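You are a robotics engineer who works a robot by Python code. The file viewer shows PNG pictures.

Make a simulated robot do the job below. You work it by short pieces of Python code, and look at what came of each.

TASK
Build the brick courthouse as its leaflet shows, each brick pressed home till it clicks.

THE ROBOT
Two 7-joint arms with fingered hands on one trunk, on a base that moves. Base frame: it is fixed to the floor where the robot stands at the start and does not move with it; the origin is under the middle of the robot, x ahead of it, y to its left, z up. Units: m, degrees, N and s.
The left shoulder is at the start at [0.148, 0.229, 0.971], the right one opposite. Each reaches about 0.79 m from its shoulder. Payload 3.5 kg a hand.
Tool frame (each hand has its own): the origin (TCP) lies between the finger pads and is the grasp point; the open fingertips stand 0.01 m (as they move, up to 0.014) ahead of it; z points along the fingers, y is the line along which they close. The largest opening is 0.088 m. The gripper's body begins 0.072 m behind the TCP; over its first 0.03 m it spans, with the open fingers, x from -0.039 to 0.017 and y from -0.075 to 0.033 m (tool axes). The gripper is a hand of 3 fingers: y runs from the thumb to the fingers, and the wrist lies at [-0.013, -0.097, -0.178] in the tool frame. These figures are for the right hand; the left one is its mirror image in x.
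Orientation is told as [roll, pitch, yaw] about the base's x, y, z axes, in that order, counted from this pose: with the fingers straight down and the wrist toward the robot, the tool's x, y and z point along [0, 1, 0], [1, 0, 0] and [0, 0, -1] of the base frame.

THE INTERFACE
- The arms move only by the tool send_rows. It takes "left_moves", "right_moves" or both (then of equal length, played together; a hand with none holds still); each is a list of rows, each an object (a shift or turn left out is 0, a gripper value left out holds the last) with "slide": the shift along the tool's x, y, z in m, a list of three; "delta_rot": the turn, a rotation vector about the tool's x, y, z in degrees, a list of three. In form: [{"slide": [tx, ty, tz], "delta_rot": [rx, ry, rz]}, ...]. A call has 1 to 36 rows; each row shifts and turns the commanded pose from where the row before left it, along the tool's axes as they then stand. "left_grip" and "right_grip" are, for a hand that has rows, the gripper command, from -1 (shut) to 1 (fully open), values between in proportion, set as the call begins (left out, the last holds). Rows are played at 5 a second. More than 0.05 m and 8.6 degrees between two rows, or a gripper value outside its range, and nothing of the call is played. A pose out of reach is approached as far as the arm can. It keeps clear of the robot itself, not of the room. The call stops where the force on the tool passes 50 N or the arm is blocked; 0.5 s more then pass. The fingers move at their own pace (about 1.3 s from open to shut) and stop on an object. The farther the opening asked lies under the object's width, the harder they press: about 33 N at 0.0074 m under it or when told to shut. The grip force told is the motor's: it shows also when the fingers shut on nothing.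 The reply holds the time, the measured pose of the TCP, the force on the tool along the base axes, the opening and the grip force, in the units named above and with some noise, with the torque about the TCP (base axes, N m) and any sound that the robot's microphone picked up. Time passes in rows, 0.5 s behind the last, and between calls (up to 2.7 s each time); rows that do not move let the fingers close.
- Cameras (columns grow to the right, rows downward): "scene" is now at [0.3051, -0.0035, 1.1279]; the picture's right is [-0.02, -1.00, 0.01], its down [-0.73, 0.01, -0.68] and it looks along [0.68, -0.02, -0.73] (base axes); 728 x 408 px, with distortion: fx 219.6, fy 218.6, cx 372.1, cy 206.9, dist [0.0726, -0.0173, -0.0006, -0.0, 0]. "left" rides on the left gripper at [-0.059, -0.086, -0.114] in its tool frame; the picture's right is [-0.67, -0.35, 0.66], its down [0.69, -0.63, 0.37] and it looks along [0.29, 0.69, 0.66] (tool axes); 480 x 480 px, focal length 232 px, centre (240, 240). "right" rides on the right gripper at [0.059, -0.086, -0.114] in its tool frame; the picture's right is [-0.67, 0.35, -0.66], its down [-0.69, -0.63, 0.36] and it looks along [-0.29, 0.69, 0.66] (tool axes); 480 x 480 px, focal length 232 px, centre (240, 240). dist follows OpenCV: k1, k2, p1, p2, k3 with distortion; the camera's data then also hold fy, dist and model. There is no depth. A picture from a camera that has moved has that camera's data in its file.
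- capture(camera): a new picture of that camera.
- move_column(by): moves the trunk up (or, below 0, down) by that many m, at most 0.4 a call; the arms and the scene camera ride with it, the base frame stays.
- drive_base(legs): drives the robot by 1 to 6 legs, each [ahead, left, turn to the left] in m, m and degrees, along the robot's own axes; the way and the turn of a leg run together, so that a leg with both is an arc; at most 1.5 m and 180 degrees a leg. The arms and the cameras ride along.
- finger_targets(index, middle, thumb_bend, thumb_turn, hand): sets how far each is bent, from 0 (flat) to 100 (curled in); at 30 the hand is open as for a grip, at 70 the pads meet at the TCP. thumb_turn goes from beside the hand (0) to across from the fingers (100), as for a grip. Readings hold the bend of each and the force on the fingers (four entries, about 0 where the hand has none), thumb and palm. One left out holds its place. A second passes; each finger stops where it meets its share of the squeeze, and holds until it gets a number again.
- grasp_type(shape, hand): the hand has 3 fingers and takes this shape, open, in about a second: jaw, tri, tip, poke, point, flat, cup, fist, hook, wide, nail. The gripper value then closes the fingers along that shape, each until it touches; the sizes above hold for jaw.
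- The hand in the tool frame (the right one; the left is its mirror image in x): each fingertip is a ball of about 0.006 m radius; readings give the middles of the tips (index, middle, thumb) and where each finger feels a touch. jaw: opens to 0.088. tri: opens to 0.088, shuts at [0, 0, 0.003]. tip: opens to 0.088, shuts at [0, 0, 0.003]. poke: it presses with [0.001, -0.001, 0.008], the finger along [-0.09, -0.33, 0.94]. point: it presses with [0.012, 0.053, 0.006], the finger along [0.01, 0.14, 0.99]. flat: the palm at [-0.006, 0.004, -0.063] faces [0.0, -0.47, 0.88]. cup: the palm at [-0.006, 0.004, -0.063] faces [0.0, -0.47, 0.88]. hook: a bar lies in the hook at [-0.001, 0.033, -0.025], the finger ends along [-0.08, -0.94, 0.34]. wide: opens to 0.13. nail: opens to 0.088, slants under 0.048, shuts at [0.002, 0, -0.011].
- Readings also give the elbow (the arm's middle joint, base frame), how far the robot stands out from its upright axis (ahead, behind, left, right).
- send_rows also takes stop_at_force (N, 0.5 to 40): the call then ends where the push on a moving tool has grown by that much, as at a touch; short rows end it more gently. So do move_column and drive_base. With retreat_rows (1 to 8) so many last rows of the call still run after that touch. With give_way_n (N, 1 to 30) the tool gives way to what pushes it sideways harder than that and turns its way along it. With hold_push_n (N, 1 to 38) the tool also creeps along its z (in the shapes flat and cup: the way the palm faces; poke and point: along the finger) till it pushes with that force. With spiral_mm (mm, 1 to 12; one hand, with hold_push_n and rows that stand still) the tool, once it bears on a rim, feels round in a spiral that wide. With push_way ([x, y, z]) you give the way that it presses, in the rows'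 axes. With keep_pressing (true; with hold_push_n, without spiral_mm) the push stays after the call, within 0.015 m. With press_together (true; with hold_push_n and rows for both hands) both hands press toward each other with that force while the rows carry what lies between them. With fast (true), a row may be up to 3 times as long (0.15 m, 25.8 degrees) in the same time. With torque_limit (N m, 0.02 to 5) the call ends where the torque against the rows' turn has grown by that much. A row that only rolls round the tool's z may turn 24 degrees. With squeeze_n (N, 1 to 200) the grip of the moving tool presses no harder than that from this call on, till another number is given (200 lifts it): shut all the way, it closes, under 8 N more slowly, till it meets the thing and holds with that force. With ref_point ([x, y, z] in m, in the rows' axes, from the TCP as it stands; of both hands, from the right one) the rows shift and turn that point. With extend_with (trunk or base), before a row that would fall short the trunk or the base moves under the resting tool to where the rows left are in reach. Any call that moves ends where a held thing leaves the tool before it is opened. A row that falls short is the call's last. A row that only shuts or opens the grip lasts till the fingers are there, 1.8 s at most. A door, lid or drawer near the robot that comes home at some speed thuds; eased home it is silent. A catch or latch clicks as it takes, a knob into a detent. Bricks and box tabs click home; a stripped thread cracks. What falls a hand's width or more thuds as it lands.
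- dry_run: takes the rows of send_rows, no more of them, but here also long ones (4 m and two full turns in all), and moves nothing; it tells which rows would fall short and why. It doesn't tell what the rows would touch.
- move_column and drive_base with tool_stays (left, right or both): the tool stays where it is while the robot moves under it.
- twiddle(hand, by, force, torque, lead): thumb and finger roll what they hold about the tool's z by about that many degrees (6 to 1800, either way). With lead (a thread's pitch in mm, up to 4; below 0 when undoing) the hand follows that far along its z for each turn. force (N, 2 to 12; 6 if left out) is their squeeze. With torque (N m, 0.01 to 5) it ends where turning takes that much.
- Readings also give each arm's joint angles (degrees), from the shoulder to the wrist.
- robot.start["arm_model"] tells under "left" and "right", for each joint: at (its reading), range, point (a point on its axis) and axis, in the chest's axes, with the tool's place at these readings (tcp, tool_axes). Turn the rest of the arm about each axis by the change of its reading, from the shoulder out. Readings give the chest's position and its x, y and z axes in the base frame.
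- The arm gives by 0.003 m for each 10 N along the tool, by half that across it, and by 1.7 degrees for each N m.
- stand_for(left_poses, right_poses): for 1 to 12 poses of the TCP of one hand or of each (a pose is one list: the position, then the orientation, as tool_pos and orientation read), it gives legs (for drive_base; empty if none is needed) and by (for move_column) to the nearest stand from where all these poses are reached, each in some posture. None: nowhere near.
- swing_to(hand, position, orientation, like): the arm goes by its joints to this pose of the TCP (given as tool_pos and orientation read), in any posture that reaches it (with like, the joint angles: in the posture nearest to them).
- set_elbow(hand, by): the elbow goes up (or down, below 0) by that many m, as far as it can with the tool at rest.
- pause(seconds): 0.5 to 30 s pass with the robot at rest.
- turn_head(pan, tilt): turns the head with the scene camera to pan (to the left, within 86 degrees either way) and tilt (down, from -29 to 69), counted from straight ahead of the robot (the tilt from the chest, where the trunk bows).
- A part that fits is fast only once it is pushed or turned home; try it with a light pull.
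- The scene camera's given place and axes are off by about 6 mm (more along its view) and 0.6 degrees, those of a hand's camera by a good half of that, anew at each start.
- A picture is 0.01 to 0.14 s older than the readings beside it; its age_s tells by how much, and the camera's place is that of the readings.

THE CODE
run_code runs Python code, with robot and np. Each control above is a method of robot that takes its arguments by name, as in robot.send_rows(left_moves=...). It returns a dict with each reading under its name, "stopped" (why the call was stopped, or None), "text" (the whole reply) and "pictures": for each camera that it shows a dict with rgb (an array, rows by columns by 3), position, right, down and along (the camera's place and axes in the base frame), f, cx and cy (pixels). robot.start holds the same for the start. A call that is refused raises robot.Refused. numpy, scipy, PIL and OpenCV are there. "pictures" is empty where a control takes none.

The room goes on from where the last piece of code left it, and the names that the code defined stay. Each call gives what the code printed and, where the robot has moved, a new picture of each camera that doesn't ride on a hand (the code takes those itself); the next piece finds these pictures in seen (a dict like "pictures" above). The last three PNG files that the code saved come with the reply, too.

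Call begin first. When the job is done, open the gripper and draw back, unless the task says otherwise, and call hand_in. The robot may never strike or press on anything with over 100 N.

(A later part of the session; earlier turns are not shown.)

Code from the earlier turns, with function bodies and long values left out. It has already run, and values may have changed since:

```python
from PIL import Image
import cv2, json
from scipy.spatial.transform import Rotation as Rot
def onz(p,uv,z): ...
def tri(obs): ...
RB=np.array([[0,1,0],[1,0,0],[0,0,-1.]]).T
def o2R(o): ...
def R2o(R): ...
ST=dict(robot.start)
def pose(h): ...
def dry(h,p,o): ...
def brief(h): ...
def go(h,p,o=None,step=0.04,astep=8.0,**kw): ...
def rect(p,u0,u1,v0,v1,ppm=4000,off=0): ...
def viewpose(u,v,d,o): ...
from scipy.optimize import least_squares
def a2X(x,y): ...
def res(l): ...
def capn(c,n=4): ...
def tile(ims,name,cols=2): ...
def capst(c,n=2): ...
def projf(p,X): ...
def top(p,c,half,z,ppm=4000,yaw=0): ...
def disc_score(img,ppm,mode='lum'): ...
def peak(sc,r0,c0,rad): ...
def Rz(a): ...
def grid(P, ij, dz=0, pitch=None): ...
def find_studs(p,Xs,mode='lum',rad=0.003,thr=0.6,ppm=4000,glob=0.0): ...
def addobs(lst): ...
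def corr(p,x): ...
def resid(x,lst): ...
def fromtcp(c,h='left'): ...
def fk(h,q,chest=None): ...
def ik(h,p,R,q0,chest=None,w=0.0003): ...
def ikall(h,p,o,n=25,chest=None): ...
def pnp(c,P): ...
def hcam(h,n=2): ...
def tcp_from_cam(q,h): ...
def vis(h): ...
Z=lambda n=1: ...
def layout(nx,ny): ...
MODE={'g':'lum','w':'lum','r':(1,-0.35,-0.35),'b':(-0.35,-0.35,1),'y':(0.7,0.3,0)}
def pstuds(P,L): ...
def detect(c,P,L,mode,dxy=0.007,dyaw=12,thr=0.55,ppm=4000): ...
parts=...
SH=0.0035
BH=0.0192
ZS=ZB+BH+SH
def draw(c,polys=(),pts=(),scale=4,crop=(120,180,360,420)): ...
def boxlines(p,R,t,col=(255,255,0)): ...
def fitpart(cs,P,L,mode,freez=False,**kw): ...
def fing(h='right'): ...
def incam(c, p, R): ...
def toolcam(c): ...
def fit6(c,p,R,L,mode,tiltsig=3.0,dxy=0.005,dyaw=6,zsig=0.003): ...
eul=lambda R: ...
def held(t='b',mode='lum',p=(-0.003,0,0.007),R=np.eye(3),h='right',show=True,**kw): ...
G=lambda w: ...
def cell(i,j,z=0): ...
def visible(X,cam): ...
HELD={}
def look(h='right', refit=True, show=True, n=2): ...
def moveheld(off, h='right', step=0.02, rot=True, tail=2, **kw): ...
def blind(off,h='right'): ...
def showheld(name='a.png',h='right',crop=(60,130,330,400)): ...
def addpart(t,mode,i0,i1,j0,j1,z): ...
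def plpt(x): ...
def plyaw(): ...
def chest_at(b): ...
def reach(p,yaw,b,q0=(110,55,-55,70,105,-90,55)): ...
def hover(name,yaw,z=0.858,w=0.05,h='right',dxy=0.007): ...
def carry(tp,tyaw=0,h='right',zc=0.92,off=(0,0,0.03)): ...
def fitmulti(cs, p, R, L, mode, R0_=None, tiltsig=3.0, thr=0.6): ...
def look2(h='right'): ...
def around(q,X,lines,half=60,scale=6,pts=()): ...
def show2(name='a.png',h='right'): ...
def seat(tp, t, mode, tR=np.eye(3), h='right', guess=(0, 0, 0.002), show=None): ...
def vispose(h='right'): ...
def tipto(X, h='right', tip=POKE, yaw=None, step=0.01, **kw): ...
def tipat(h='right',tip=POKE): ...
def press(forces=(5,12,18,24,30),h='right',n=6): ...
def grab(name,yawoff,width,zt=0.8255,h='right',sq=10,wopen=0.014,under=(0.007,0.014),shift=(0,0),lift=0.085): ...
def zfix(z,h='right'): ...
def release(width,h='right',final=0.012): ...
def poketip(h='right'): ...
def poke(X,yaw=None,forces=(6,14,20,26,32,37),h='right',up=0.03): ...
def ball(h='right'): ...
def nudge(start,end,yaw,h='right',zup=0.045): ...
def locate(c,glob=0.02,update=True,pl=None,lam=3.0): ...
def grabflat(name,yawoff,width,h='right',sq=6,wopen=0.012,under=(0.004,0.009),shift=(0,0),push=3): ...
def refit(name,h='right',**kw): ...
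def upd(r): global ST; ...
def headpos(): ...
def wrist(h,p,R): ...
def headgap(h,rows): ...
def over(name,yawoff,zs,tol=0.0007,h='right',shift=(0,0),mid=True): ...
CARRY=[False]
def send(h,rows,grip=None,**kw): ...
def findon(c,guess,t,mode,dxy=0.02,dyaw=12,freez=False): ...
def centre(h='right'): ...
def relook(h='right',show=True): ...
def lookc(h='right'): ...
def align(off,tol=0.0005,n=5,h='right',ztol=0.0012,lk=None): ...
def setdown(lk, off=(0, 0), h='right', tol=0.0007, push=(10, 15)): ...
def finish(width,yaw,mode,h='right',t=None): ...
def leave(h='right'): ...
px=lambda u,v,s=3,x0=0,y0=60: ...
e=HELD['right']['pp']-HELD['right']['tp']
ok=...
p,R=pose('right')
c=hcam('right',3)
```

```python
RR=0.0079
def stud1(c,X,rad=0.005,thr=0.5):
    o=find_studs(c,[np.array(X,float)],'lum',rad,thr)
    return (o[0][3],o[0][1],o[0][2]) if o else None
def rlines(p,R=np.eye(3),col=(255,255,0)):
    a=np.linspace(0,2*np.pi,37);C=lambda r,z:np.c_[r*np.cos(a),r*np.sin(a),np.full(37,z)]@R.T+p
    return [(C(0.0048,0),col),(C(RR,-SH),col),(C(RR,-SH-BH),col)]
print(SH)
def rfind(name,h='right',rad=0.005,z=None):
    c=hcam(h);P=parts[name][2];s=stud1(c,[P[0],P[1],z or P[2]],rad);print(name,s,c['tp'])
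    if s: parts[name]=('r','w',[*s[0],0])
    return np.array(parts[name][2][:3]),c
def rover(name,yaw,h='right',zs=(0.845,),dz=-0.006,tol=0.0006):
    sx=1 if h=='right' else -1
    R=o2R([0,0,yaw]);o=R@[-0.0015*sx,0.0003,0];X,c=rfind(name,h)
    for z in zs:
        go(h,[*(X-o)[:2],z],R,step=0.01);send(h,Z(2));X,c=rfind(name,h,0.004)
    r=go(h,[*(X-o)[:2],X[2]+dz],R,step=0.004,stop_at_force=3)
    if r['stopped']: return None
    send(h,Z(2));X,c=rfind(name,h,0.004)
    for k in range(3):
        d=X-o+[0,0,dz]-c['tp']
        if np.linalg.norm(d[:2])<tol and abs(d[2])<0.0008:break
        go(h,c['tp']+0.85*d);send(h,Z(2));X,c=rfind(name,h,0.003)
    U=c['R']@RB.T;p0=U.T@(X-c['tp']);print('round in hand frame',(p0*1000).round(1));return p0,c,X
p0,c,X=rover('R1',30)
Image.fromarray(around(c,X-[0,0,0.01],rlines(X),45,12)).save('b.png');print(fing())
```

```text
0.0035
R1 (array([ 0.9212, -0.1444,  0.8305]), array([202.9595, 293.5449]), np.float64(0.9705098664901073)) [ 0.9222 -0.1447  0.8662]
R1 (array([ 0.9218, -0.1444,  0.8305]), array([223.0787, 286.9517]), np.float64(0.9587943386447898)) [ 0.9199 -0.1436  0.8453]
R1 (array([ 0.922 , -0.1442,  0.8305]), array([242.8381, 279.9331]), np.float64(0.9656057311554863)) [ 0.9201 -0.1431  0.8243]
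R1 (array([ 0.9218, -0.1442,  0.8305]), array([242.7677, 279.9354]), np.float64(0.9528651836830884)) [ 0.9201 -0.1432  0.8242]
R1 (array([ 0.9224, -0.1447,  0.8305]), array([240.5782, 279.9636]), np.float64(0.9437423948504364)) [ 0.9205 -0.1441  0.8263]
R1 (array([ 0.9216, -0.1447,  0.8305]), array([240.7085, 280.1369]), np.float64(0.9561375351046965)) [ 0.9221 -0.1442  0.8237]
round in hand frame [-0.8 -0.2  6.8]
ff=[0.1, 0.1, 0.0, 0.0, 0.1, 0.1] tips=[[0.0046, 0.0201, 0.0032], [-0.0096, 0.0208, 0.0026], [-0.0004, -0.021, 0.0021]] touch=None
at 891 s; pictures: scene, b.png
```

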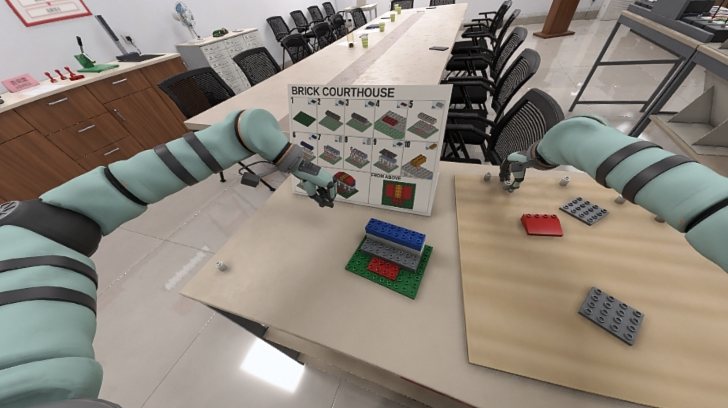

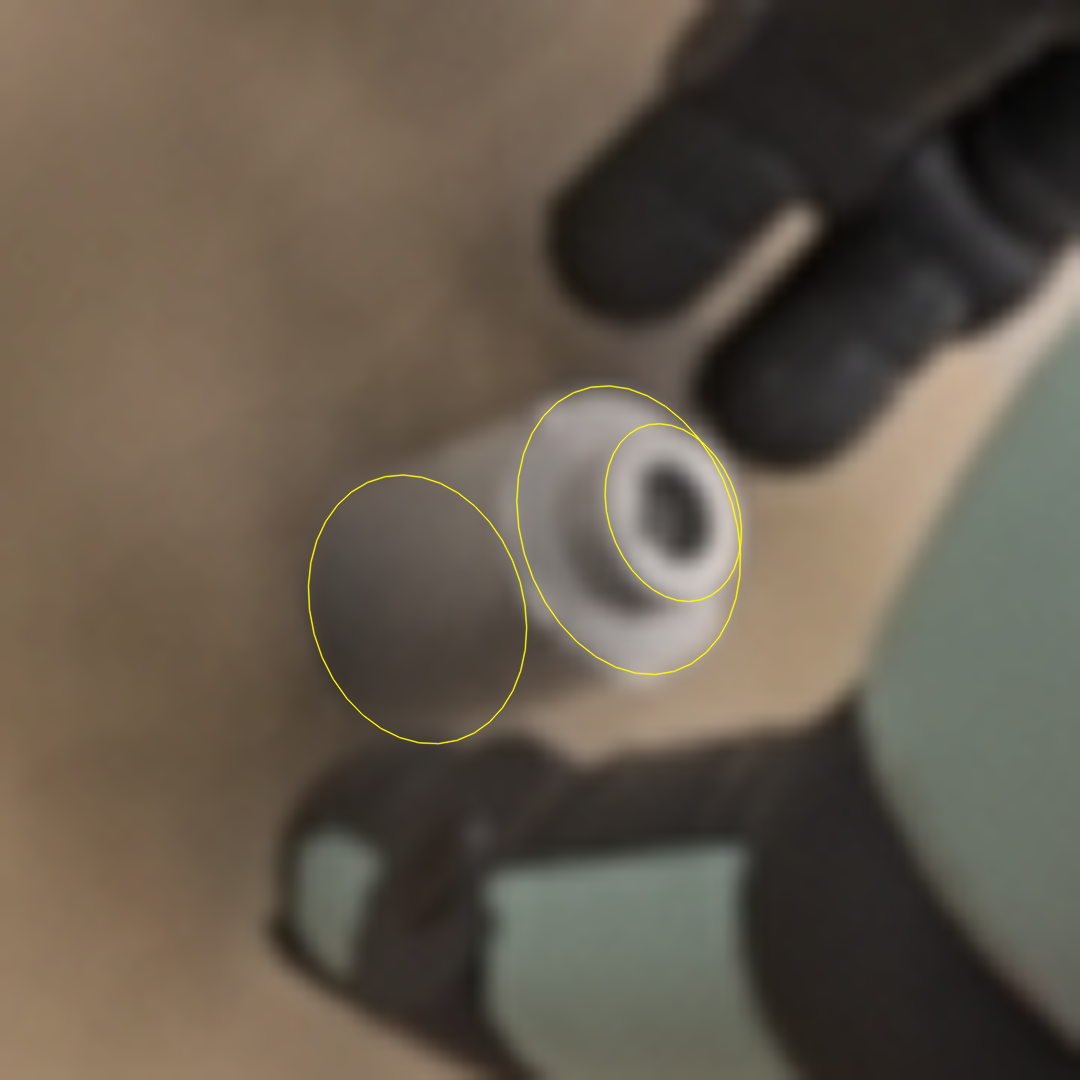

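```python
h='right'
for w in (0.021,0.017,0.0135,0.009,0.004):
    send(h,Z(2),grip=G(w),squeeze_n=8);print(w,ST[h+'_opening'],ST[h+'_grip_force'],fing())
c1=hcam(h,3)
send(h,[{'slide':[0,0,-0.003]}]*4+Z(2));print(brief(h),fing())
c2=hcam(h,3)
ims=[]
for cc in (c1,c2):
    q=toolcam(cc);s=stud1(q,p0);print(s)
    ims.append(around(q,s[0]-[0,0,0.01],rlines(s[0]),40,10))
tile(ims,'b.png')
```

```text
0.021 0.0224 0.1 ff=[0.0, 0.0, 0.0, 0.0, 0.1, 0.1] tips=[[0.0043, 0.0164, 0.003], [-0.0091, 0.0154, 0.0046], [-0.0001, -0.0167, 0.0017]] touch=None
0.017 0.0156 6.3 ff=[0.0, 0.1, 0.0, 0.0, 0.0, 0.0] tips=[[0.0046, 0.0158, 0.003], [-0.0105, 0.0131, 0.0029], [-0.0005, -0.0129, 0.0021]] touch=None
0.0135 0.0138 2.8 ff=[2.3, 0.5, 0.0, 0.0, 2.5, 0.0] tips=[[0.0051, 0.0127, 0.0036], [-0.0097, 0.0107, 0.0033], [-0.0004, -0.0109, 0.0024]] touch=[[0.0025, 0.0093, 0.0034], [-0.0068, 0.0075, 0.0024], [-0.0004, -0.0064, 0.0021]]
0.009 0.013 5.3 ff=[3.1, 1.2, 0.0, 0.0, 3.9, 0.0] tips=[[0.005, 0.0115, 0.0031], [-0.0089, 0.0107, 0.0029], [-0.0004, -0.0109, 0.0024]] touch=[[0.0021, 0.0087, 0.003], [-0.0063, 0.0069, 0.003], [-0.0004, -0.0063, 0.0021]]
0.004 0.0135 4.9 ff=[2.8, 1.2, 0.0, 0.1, 3.3, 0.1] tips=[[0.005, 0.0115, 0.0031], [-0.0089, 0.0107, 0.0029], [-0.0004, -0.0109, 0.0024]] touch=[[0.0036, 0.009, 0.0032], [-0.0051, 0.0069, 0.0036], [-0.0003, -0.0059, 0.0021]]
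right p=[ 0.9223 -0.1443  0.8352] o=[-0.1, 0.3, 29.9] F=[0.3, 0.4, 0.4] M=[-0.01, 0.03, 0.0] open=0.0135 gf=6.3 j=[95.3, 33.3, -65.9, 43.8, 90.1, -62.6, 32.1] stop=None ff=[2.9, 1.2, 0.0, 0.0, 3.4, 0.1] tips=[[0.005, 0.0115, 0.0031], [-0.0089, 0.0107, 0.0029], [-0.0004, -0.0109, 0.0024]] touch=[[0.0025, 0.0085, 0.0031], [-0.0045, 0.0071, 0.0032], [-0.0001, -0.0058, 0.0023]]
(array([ 0.0029, -0.0012,  0.0068]), array([243.6738, 276.9185]), np.float64(0.9318424922834468))
(array([ 0.0029, -0.0011,  0.0068]), array([243.647 , 276.8707]), np.float64(0.9262109971111584))
at 897 s; pictures: scene, b.png
```

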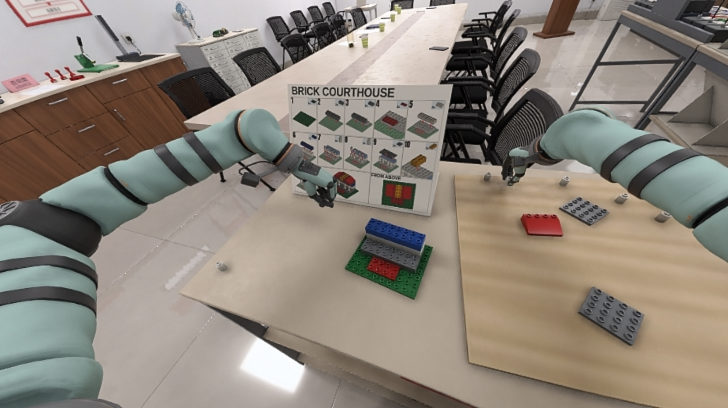

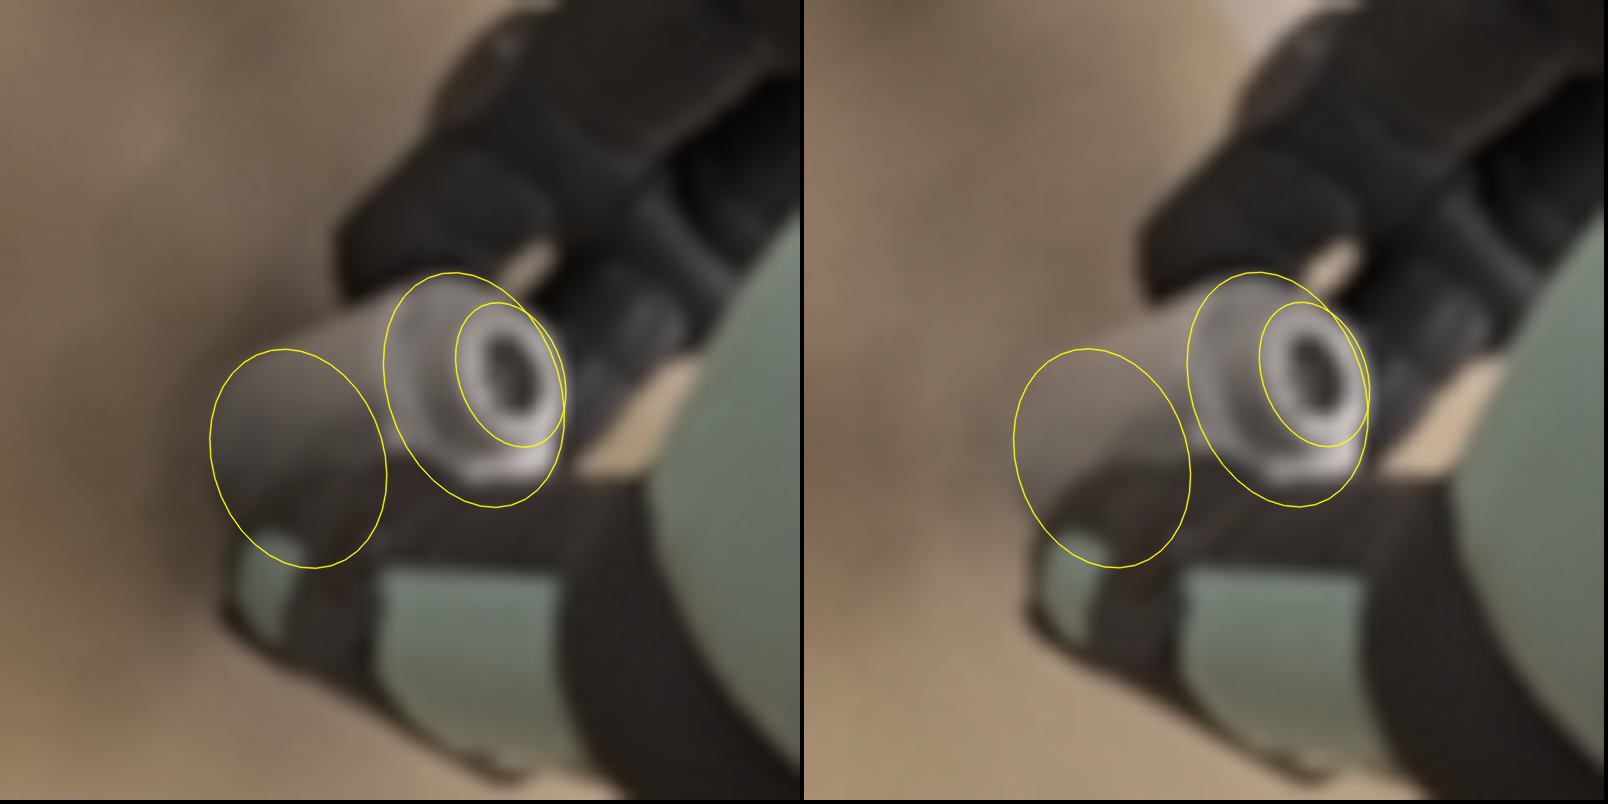

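```python
HELD['right']=dict(t='r',mode='lum',p=np.array([0.002,-0.001,0.0075]),R=np.eye(3),name='R1');CARRY[0]=True
send('right',[{'slide':[0,0,-0.02]}]*5)
X=plpt(cell(1,3,2*BH));print(X)
print(dry('left',[X[0]-0.035,X[1]+0.12,0.84],[0,0,-20]))
print(dry('right',[X[0],X[1],0.94],[0,0,plyaw()+90]))
```

```text
[0.5728 0.0895 0.8499]
every row is in reach
left fingertips at the last pose, as now bent (base frame): [[0.533, 0.205, 0.888], [0.536, 0.218, 0.889], [0.547, 0.189, 0.856]]
every row is in reach
right fingertips at the last pose, as now bent (base frame): [[0.568, 0.102, 0.936], [0.582, 0.102, 0.937], [0.575, 0.079, 0.937]]
at 899 s; pictures: scene
```

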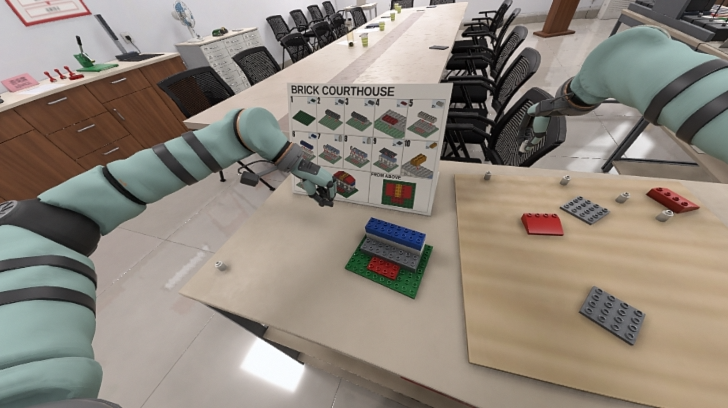

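```python
go('left',[X[0]-0.035,X[1]+0.12,0.885],[0,0,-20],step=0.02,astep=5);go('left',[X[0]-0.035,X[1]+0.12,0.84],step=0.02);print(brief('left'))
go('right',[0.70,-0.08,0.94],[0,0,60],step=0.035)
go('right',[X[0],X[1],0.94],[0,0,plyaw()+90],step=0.03);go('right',[X[0],X[1],X[2]+0.012],step=0.015);send('right',Z(2));print(brief('right'),fing())
cr=hcam('right',3);cl=hcam('left',3);plr=locate(cr);pll=locate(cl,update=False);print(plr[0],plr[2:],pll[0],pll[2:])
tile([draw(cr,scale=2,crop=(0,0,480,480)),draw(cl,scale=2,crop=(0,0,480,480))],'b.png')
```

```text
left p=[0.5404 0.21   0.8404] o=[0.0, 0.3, -20.0] F=[-0.1, 0.1, -0.3] M=[0.01, 0.04, 0.0] open=0.0808 gf=0.1 j=[20.3, 86.8, -4.1, 125.0, -117.5, 65.0, 172.8] stop=None
right p=[0.5717 0.0895 0.8617] o=[-0.1, 0.1, 94.3] F=[0.1, -0.8, 0.3] M=[0.0, 0.01, 0.01] open=0.0109 gf=8.0 j=[98.9, 18.1, -66.6, 83.5, 99.2, -69.1, 22.1] stop=None ff=[6.5, 3.2, 0.0, 0.0, 7.2, 0.0] tips=[[0.0045, 0.0111, 0.0032], [-0.0091, 0.0093, 0.0032], [0.002, -0.0102, 0.0018]] touch=[[0.0033, 0.0098, 0.0026], [-0.0057, 0.0069, 0.0041], [0.001, -0.0055, 0.0019]]
[0.5875 0.0345 0.8095] (40, 0.2734001282220227) [0.5859 0.0343 0.8102] (33, 0.24297157432051067)
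at 909 s; pictures: scene, b.png
```

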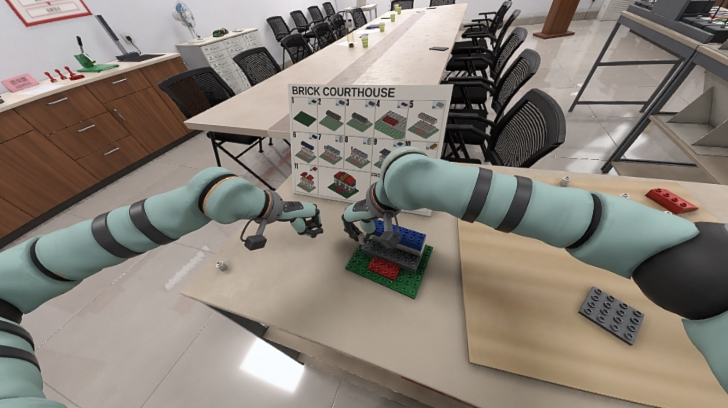

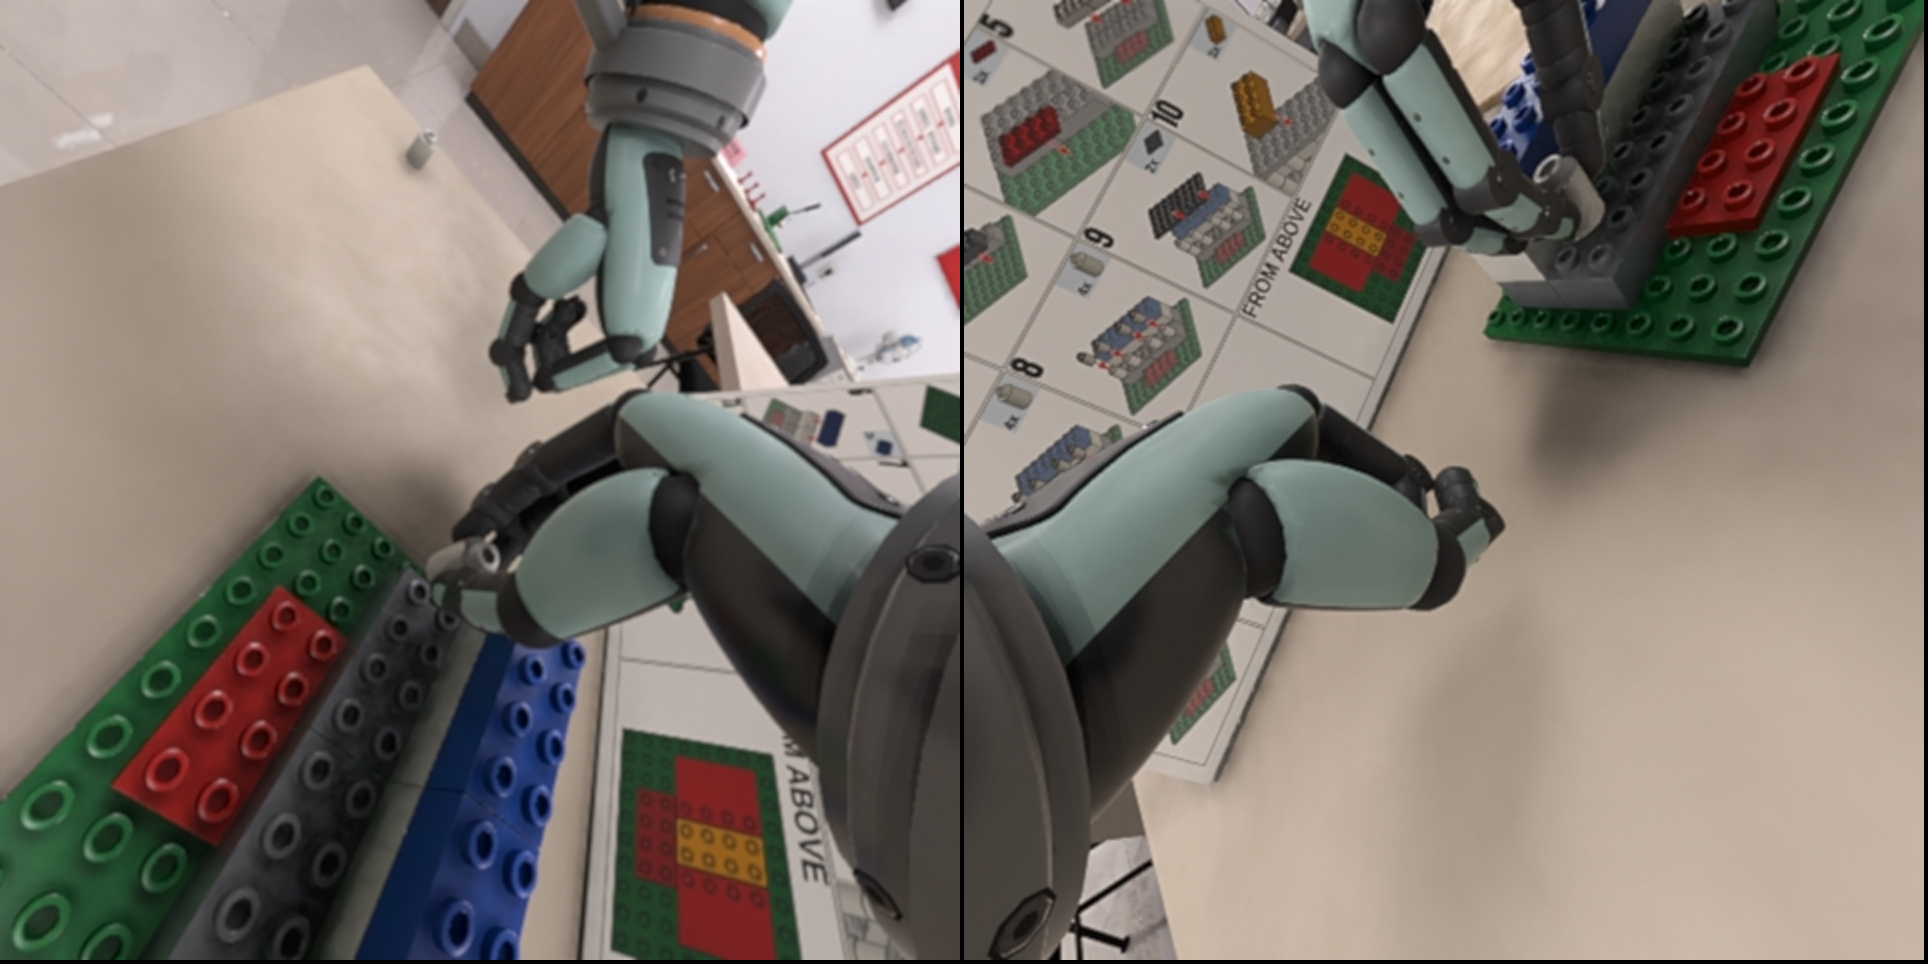

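```python
qr=incam(cr,*plr[:2]);ql=incam(cl,*pll[:2])
U=cr['R']@RB.T;g=plr[1].T@(cr['tp']+U@HELD['right']['p']-plr[0])
sr=stud1(qr,g);sl=stud1(ql,g,thr=0.3);print(g,sr,sl)
Xs,res=tri([(qr,sr[1]),(ql,sl[1])]);print((Xs-cell(1,3,2*BH))*1000,res,U.T@(plr[0]+plr[1]@Xs-cr['tp'])*1000)
tile([around(q,Xs-[0,0,0.01],rlines(Xs)+rlines(cell(1,3,2*BH),col=(255,0,255)),40,10) for q in(qr,ql)]+[around(q,Xs-[0,0,0.01],[],40,10) for q in(qr,ql)],'c.png')
```

```text
[-0.0109  0.0579  0.0598] (array([-0.0113,  0.058 ,  0.0598]), array([243.4374, 276.9462]), np.float64(0.8986350469716233)) (array([-0.0112,  0.058 ,  0.0598]), array([291.25  ,  83.9895]), np.float64(0.9076498772125673))
[-3.2915  2.0558 21.3896] [array([0.1, 0. ]), array([0.1, 0. ])] [ 2.1537 -0.6432  7.5031]
at 909 s; pictures: c.png
```

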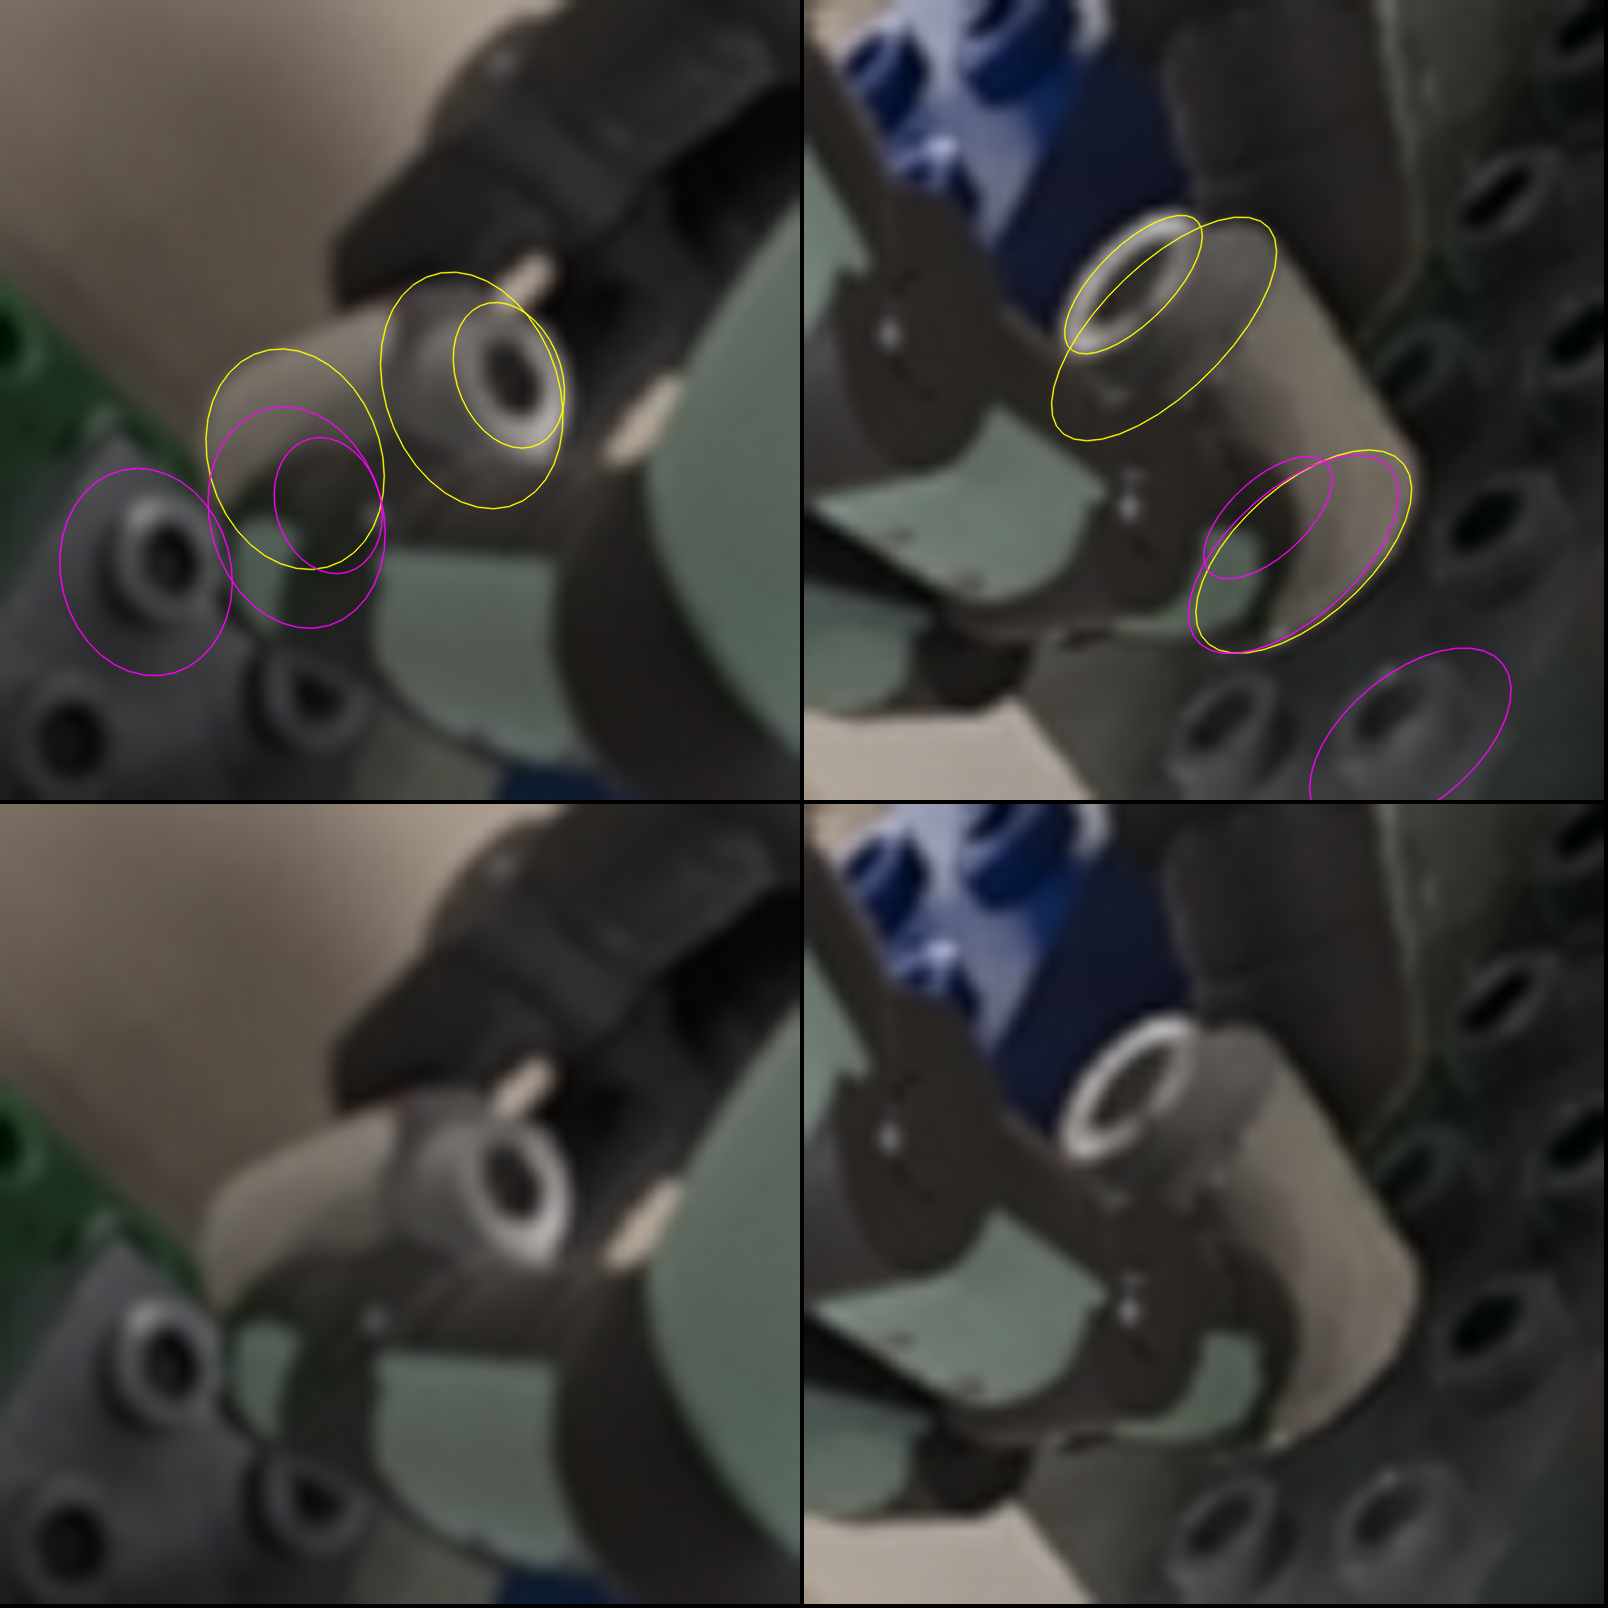

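```python
from scipy.ndimage import map_coordinates
HR=BH+SH
def rout(q,T,b):
    # outline of a round with stud top T and bottom offset b: bottom arc and the two side lines
    ax=np.array([-b[0],-b[1],HR]);ax/=np.linalg.norm(ax);B=T-ax*HR
    v=q['position']-B;v=v-ax*(v@ax);D=np.linalg.norm(v);v/=D;w=np.cross(ax,v);a0=np.arccos(RR/D)
    P=[];Tn=[]
    for a in np.linspace(-a0*0.9,a0*0.9,17):
        P.append(B+RR*(np.cos(a)*v+np.sin(a)*w));Tn.append(-np.sin(a)*v+np.cos(a)*w)
    for s in(-1,1):
        for z in np.linspace(0.002,0.017,9):
            P.append(B+ax*z+RR*(np.cos(a0)*v+s*np.sin(a0)*w));Tn.append(ax)
    P=np.array(P);uv=projf(q,P);t=projf(q,P+np.array(Tn)*1e-4)-uv;t/=np.linalg.norm(t,axis=1)[:,None];n=t[:,::-1]*[1,-1]
    ctr=projf(q,B+ax*0.008);n*=np.sign(((uv-ctr)*n).sum(1))[:,None]
    return uv,n
def redges(q,T,b,rng_=2.0):
    g=np.asarray(q['rgb']).astype(float).mean(2);uv,n=rout(q,T,b);s=np.arange(-rng_-1.5,rng_+1.51,0.25);out=[]
    prof=np.array([map_coordinates(g,(u+s[:,None]*m)[:,::-1].T,order=3,mode='nearest') for u,m in zip(uv,n)])
    ins=prof[:,:4].mean(1);ref=np.percentile(ins,80)
    for k,p in enumerate(prof):
        d=np.abs(p[4:]-p[:-4]);ss=s[2:-2];m=np.abs(ss)<=rng_;i=np.argmax(d*m)
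        if d[i]<5 or abs(ss[i])>rng_-0.3 or ins[k]<0.65*ref:continue
        if p[i]<p[i+4] and p[max(i-3,0)]<0.65*ref:continue
        o=ss[i]+0.25*0.5*(d[i-1]-d[i+1])/(d[i-1]-2*d[i]+d[i+1]-1e-9)
        out.append((k,uv[k]+o*n[k]))
    return out
def rtilt(qs,T,b=(0,0)):
    b=np.array(b,float)
    for it in range(2):
        E=[redges(q,T,b,2.25 if it==0 else 1.25) for q in qs]
        def f(x):
            r=[]
            for q,e in zip(qs,E):
                uv,n=rout(q,T,x[:2]);r+=[(uv[k]-p)@n[k]+x[2] for k,p in e]
            return np.r_[r,x[:2]/0.001*0.3,(x[2]-0.1)*3]
        s=least_squares(f,np.r_[b,0],loss='soft_l1',f_scale=0.25,x_scale=[1e-3,1e-3,1]);b=s.x[:2]
    return b,E,s.x[2],float(np.sqrt(np.mean(s.fun[:-3]**2))) if len(s.fun)>3 else 9
def rlook(h='right',show=None):
    o='left' if h=='right' else 'right';H=HELD[h];c=hcam(h,3);cl=hcam(o,3);pl=locate(c);pll=locate(cl,update=False)
    qr=incam(c,*pl[:2]);U=c['R']@RB.T;g=pl[1].T@(c['tp']+U@H.get('ps',H['p'])-pl[0]);sr=stud1(qr,g,0.003);qs=[qr];msg='ONE VIEW';T=sr[0]
    if pll is not None:
        ql=incam(cl,*pll[:2]);sl=stud1(ql,sr[0],0.003,0.6);qs.append(ql)
        if sl:
            T2,res=tri([(qr,sr[1]),(ql,sl[1])]);msg=f'res {np.abs(res).max():.1f}'
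            if np.abs(res).max()<0.6:T=T2
            else:msg+=' REJECTED'
    b,E,gr,e=rtilt(qs,T,H.get('b',(0,0)));H['b']=b;H['ps']=U.T@(pl[0]+pl[1]@T-c['tp']);H['T']=T
    pp=T+np.r_[b,0];ax=np.array([-b[0],-b[1],HR]);Rp=Rot.align_vectors([ax/np.linalg.norm(ax)],[[0,0,1]])[0].as_matrix()
    H.update(c=c,pl=pl,pp=pp,Rp=Rp,pb=pl[0]+pl[1]@pp,Rb=pl[1]@Rp,qs=qs,E=E,tR=np.eye(3));H['p']=U.T@(H['pb']-c['tp'])
    print(f"  foot err {((pp-H['tp'])*1000).round(1)} foot-top {(b*1000).round(1)} n={[len(x) for x in E]} e={e:.2f} g={gr:.1f} {msg} | hand {(H['ps']*1000).round(1)} plate n={pl[2]},{pll and pll[2]} F={ST[h+'_ft_force']} gf={ST[h+'_grip_force']}")
    if show: rshow(show,h)
    return pp-H['tp'],np.zeros(3)
def rshow(name,h='right'):
    H=HELD[h];ims=[]
    for q,e in zip(H['qs'],H['E']):
        X=H['T']-[0,0,0.012];im=around(q,X,rlines(H['T'],H['Rp'])+rlines(H['tp'],col=(255,0,255))[2:],36,10)
        u,v=projf(q,X);u=int(np.clip(u,36,444));v=int(np.clip(v,36,444))
        for k,p in e: cv2.circle(im,tuple(int(t) for t in np.round((p-[u-36,v-36]+0.5)*10-0.5)),2,(0,255,255),-1)
        ims.append(im)
    tile(ims,name)
HELD['right']['tp']=cell(1,3,2*BH)
rlook(show='b.png');rlook()
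```

```text
foot err [-3.1  1.1 21.4] foot-top [ 0.2 -0.9] n=[17, 20] e=0.20 g=0.2 res 0.1 | hand [ 2.2 -0.7  7.5] plate n=40,33 F=[0.1, -0.8, 0.3] gf=8.0
  foot err [-3.1  1.2 21.4] foot-top [ 0.2 -0.9] n=[17, 21] e=0.17 g=0.2 res 0.1 | hand [ 2.1 -0.6  7.5] plate n=40,33 F=[0.1, -0.8, 0.3] gf=8.0
at 909 s; pictures: b.png
```

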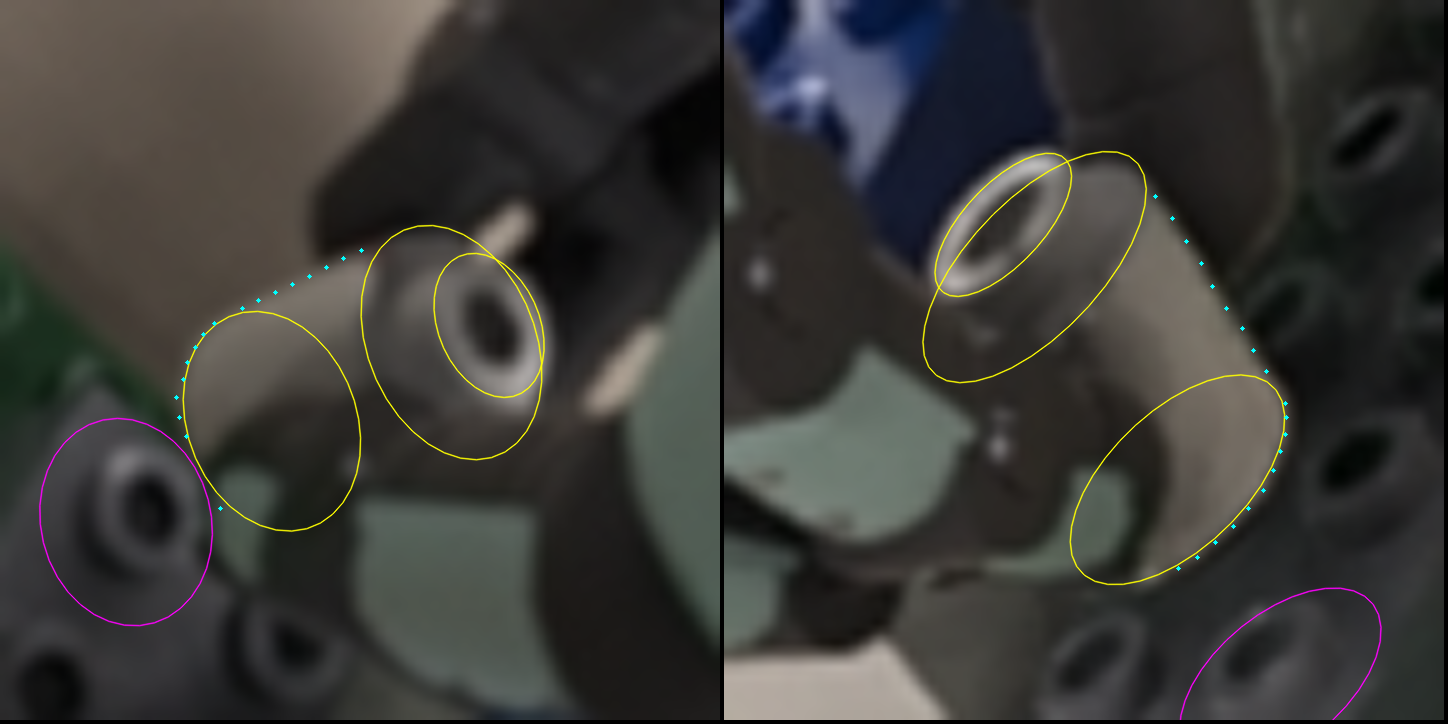

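```python
def ralign(z,h='right',tol=0.0004,n=6):
    for k in range(n):
        e,_=rlook(h);b=np.linalg.norm(HELD[h]['b'])
        if np.abs(e[:2]).max()<tol and abs(e[2]-z)<0.0015:return True
        d=np.array([0,0,z]);d[:2]=e[:2]*0.15
        if abs(e[2]-z)<0.0015:d[2]=e[2]
        moveheld(d,h,step=0.004,rot=False)
    e,_=rlook(h);return np.abs(e[:2]).max()<tol*1.5
moveheld([0,0,0.011],step=0.004,rot=True);rlook()
print(ralign(0.0062));rshow('b.png')
r=send('right',Z(6),hold_push_n=2.5);rlook(show='c.png')
```

```text
foot err [-0.2  0.9 11.2] foot-top [0.1 0.3] n=[15, 20] e=0.21 g=0.2 res 0.1 | hand [ 2.  -0.8  7.5] plate n=37,30 F=[-0.1, 0.3, 0.4] gf=5.8
  foot err [-0.1  0.9 11.2] foot-top [0.1 0.2] n=[16, 20] e=0.21 g=0.2 res 0.1 | hand [ 2.  -0.8  7.5] plate n=37,28 F=[-0.1, 0.3, 0.4] gf=5.8
  foot err [0.3 0.3 5.6] foot-top [-0.7  0.2] n=[16, 22] e=0.14 g=0.2 res 0.2 | hand [ 2.1 -1.3  7.2] plate n=36,32 F=[-0.7, 0.1, 0.2] gf=5.6
True
  foot err [ 0.  -0.   2.9] foot-top [-1.2  0.2] n=[16, 20] e=0.15 g=0.2 res 0.2 | hand [ 2.2 -1.5  7.4] plate n=35,32 F=[-0.5, -0.3, 2.9] gf=8.1
at 913 s; pictures: scene, b.png, c.png
```

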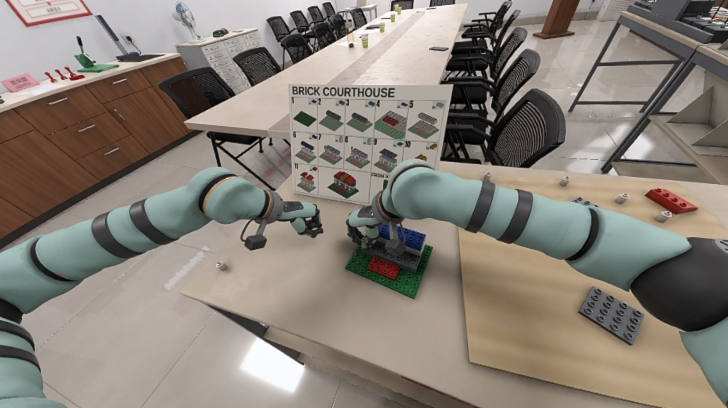

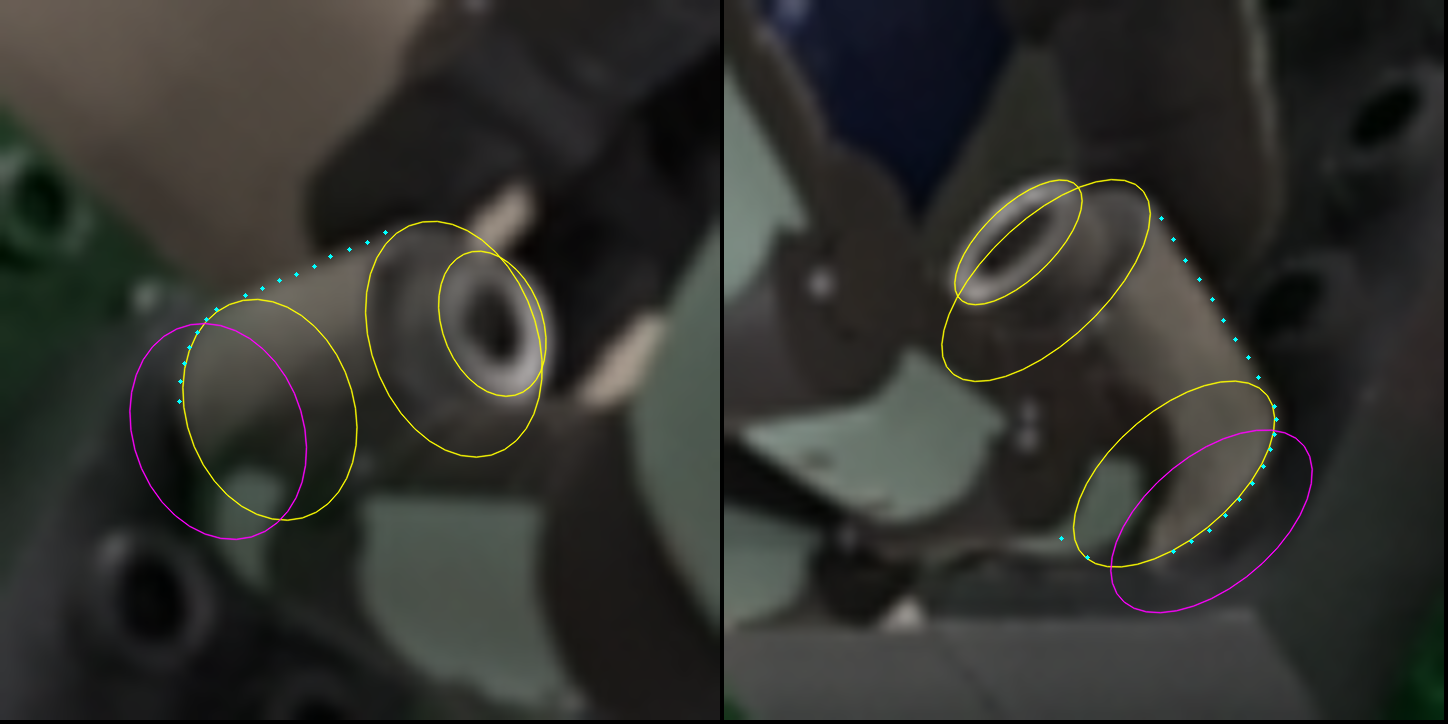

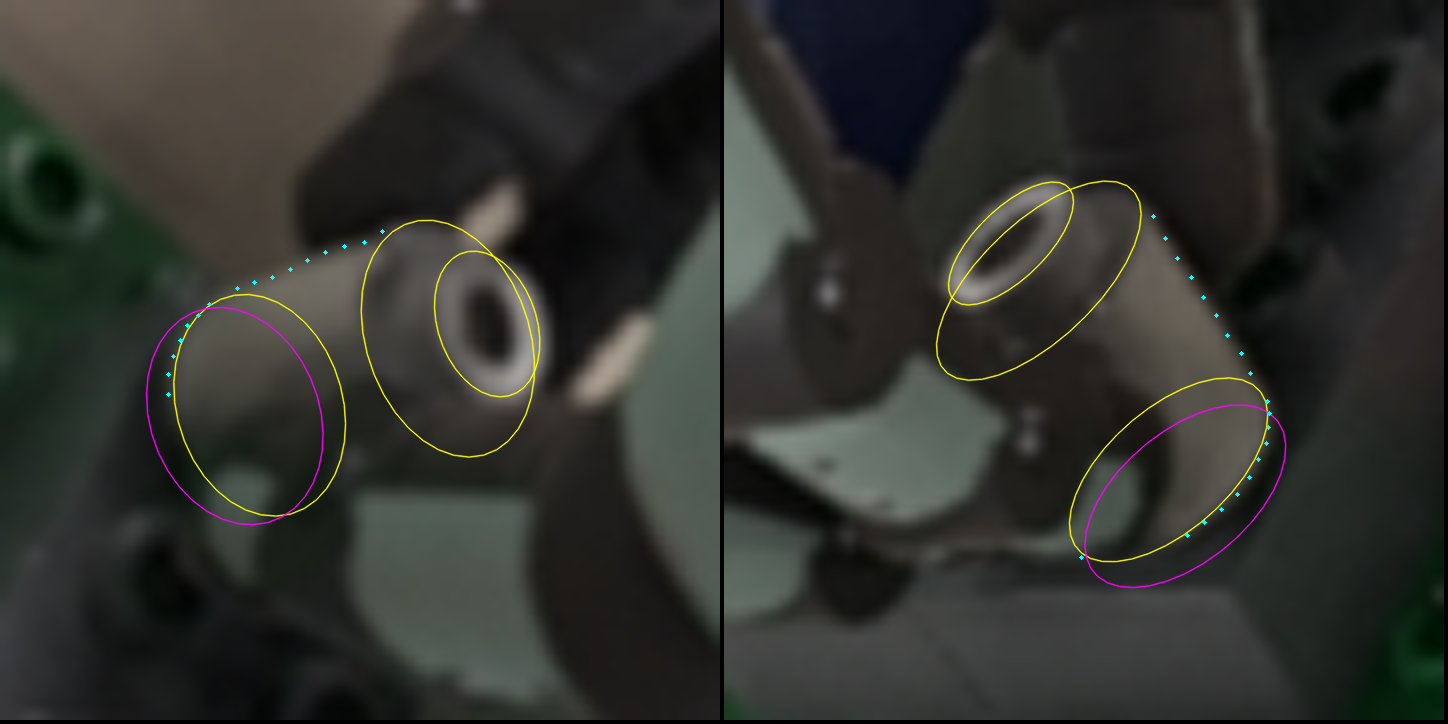

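```python
def rpress(forces=(4,6,8),h='right'):
    for f in forces:
        H=HELD[h];d=(H['tp']-H['T'])*[1,1,0];d=H['c']['R'].T@(H['pl'][1]@d)
        if np.linalg.norm(d)<0.0005:d=d*0
        r=send(h,[{'slide':(d/3).tolist()}]*3+Z(3),hold_push_n=f);e,_=rlook(h)
        if 'click' in r['text']:return True
    return False
print(rpress());rshow('b.png');print(fing())
```

```text
foot err [-0.1  0.1  2.3] foot-top [1. 0.] n=[15, 20] e=0.15 g=0.1 res 0.2 | hand [ 2.4 -0.4  7.7] plate n=36,28 F=[0.1, 0.3, 3.4] gf=8.5
   >> heard: click
  foot err [-0.1 -0.   0. ] foot-top [-0.2 -0.3] n=[15, 20] e=0.22 g=0.1 res 0.1 | hand [ 2.2 -0.7  7.9] plate n=30,31 F=[-1.3, -1.4, 6.2] gf=7.3
True
ff=[5.5, 1.8, 0.0, 0.0, 9.7, 0.0] tips=[[0.0062, 0.0115, 0.0036], [-0.0088, 0.0098, 0.003], [-0.0005, -0.0099, 0.0019]] touch=[[0.0045, 0.0078, 0.003], [-0.0065, 0.0066, 0.0031], [0.0008, -0.0072, 0.0042]]
at 916 s; pictures: scene, b.png
```

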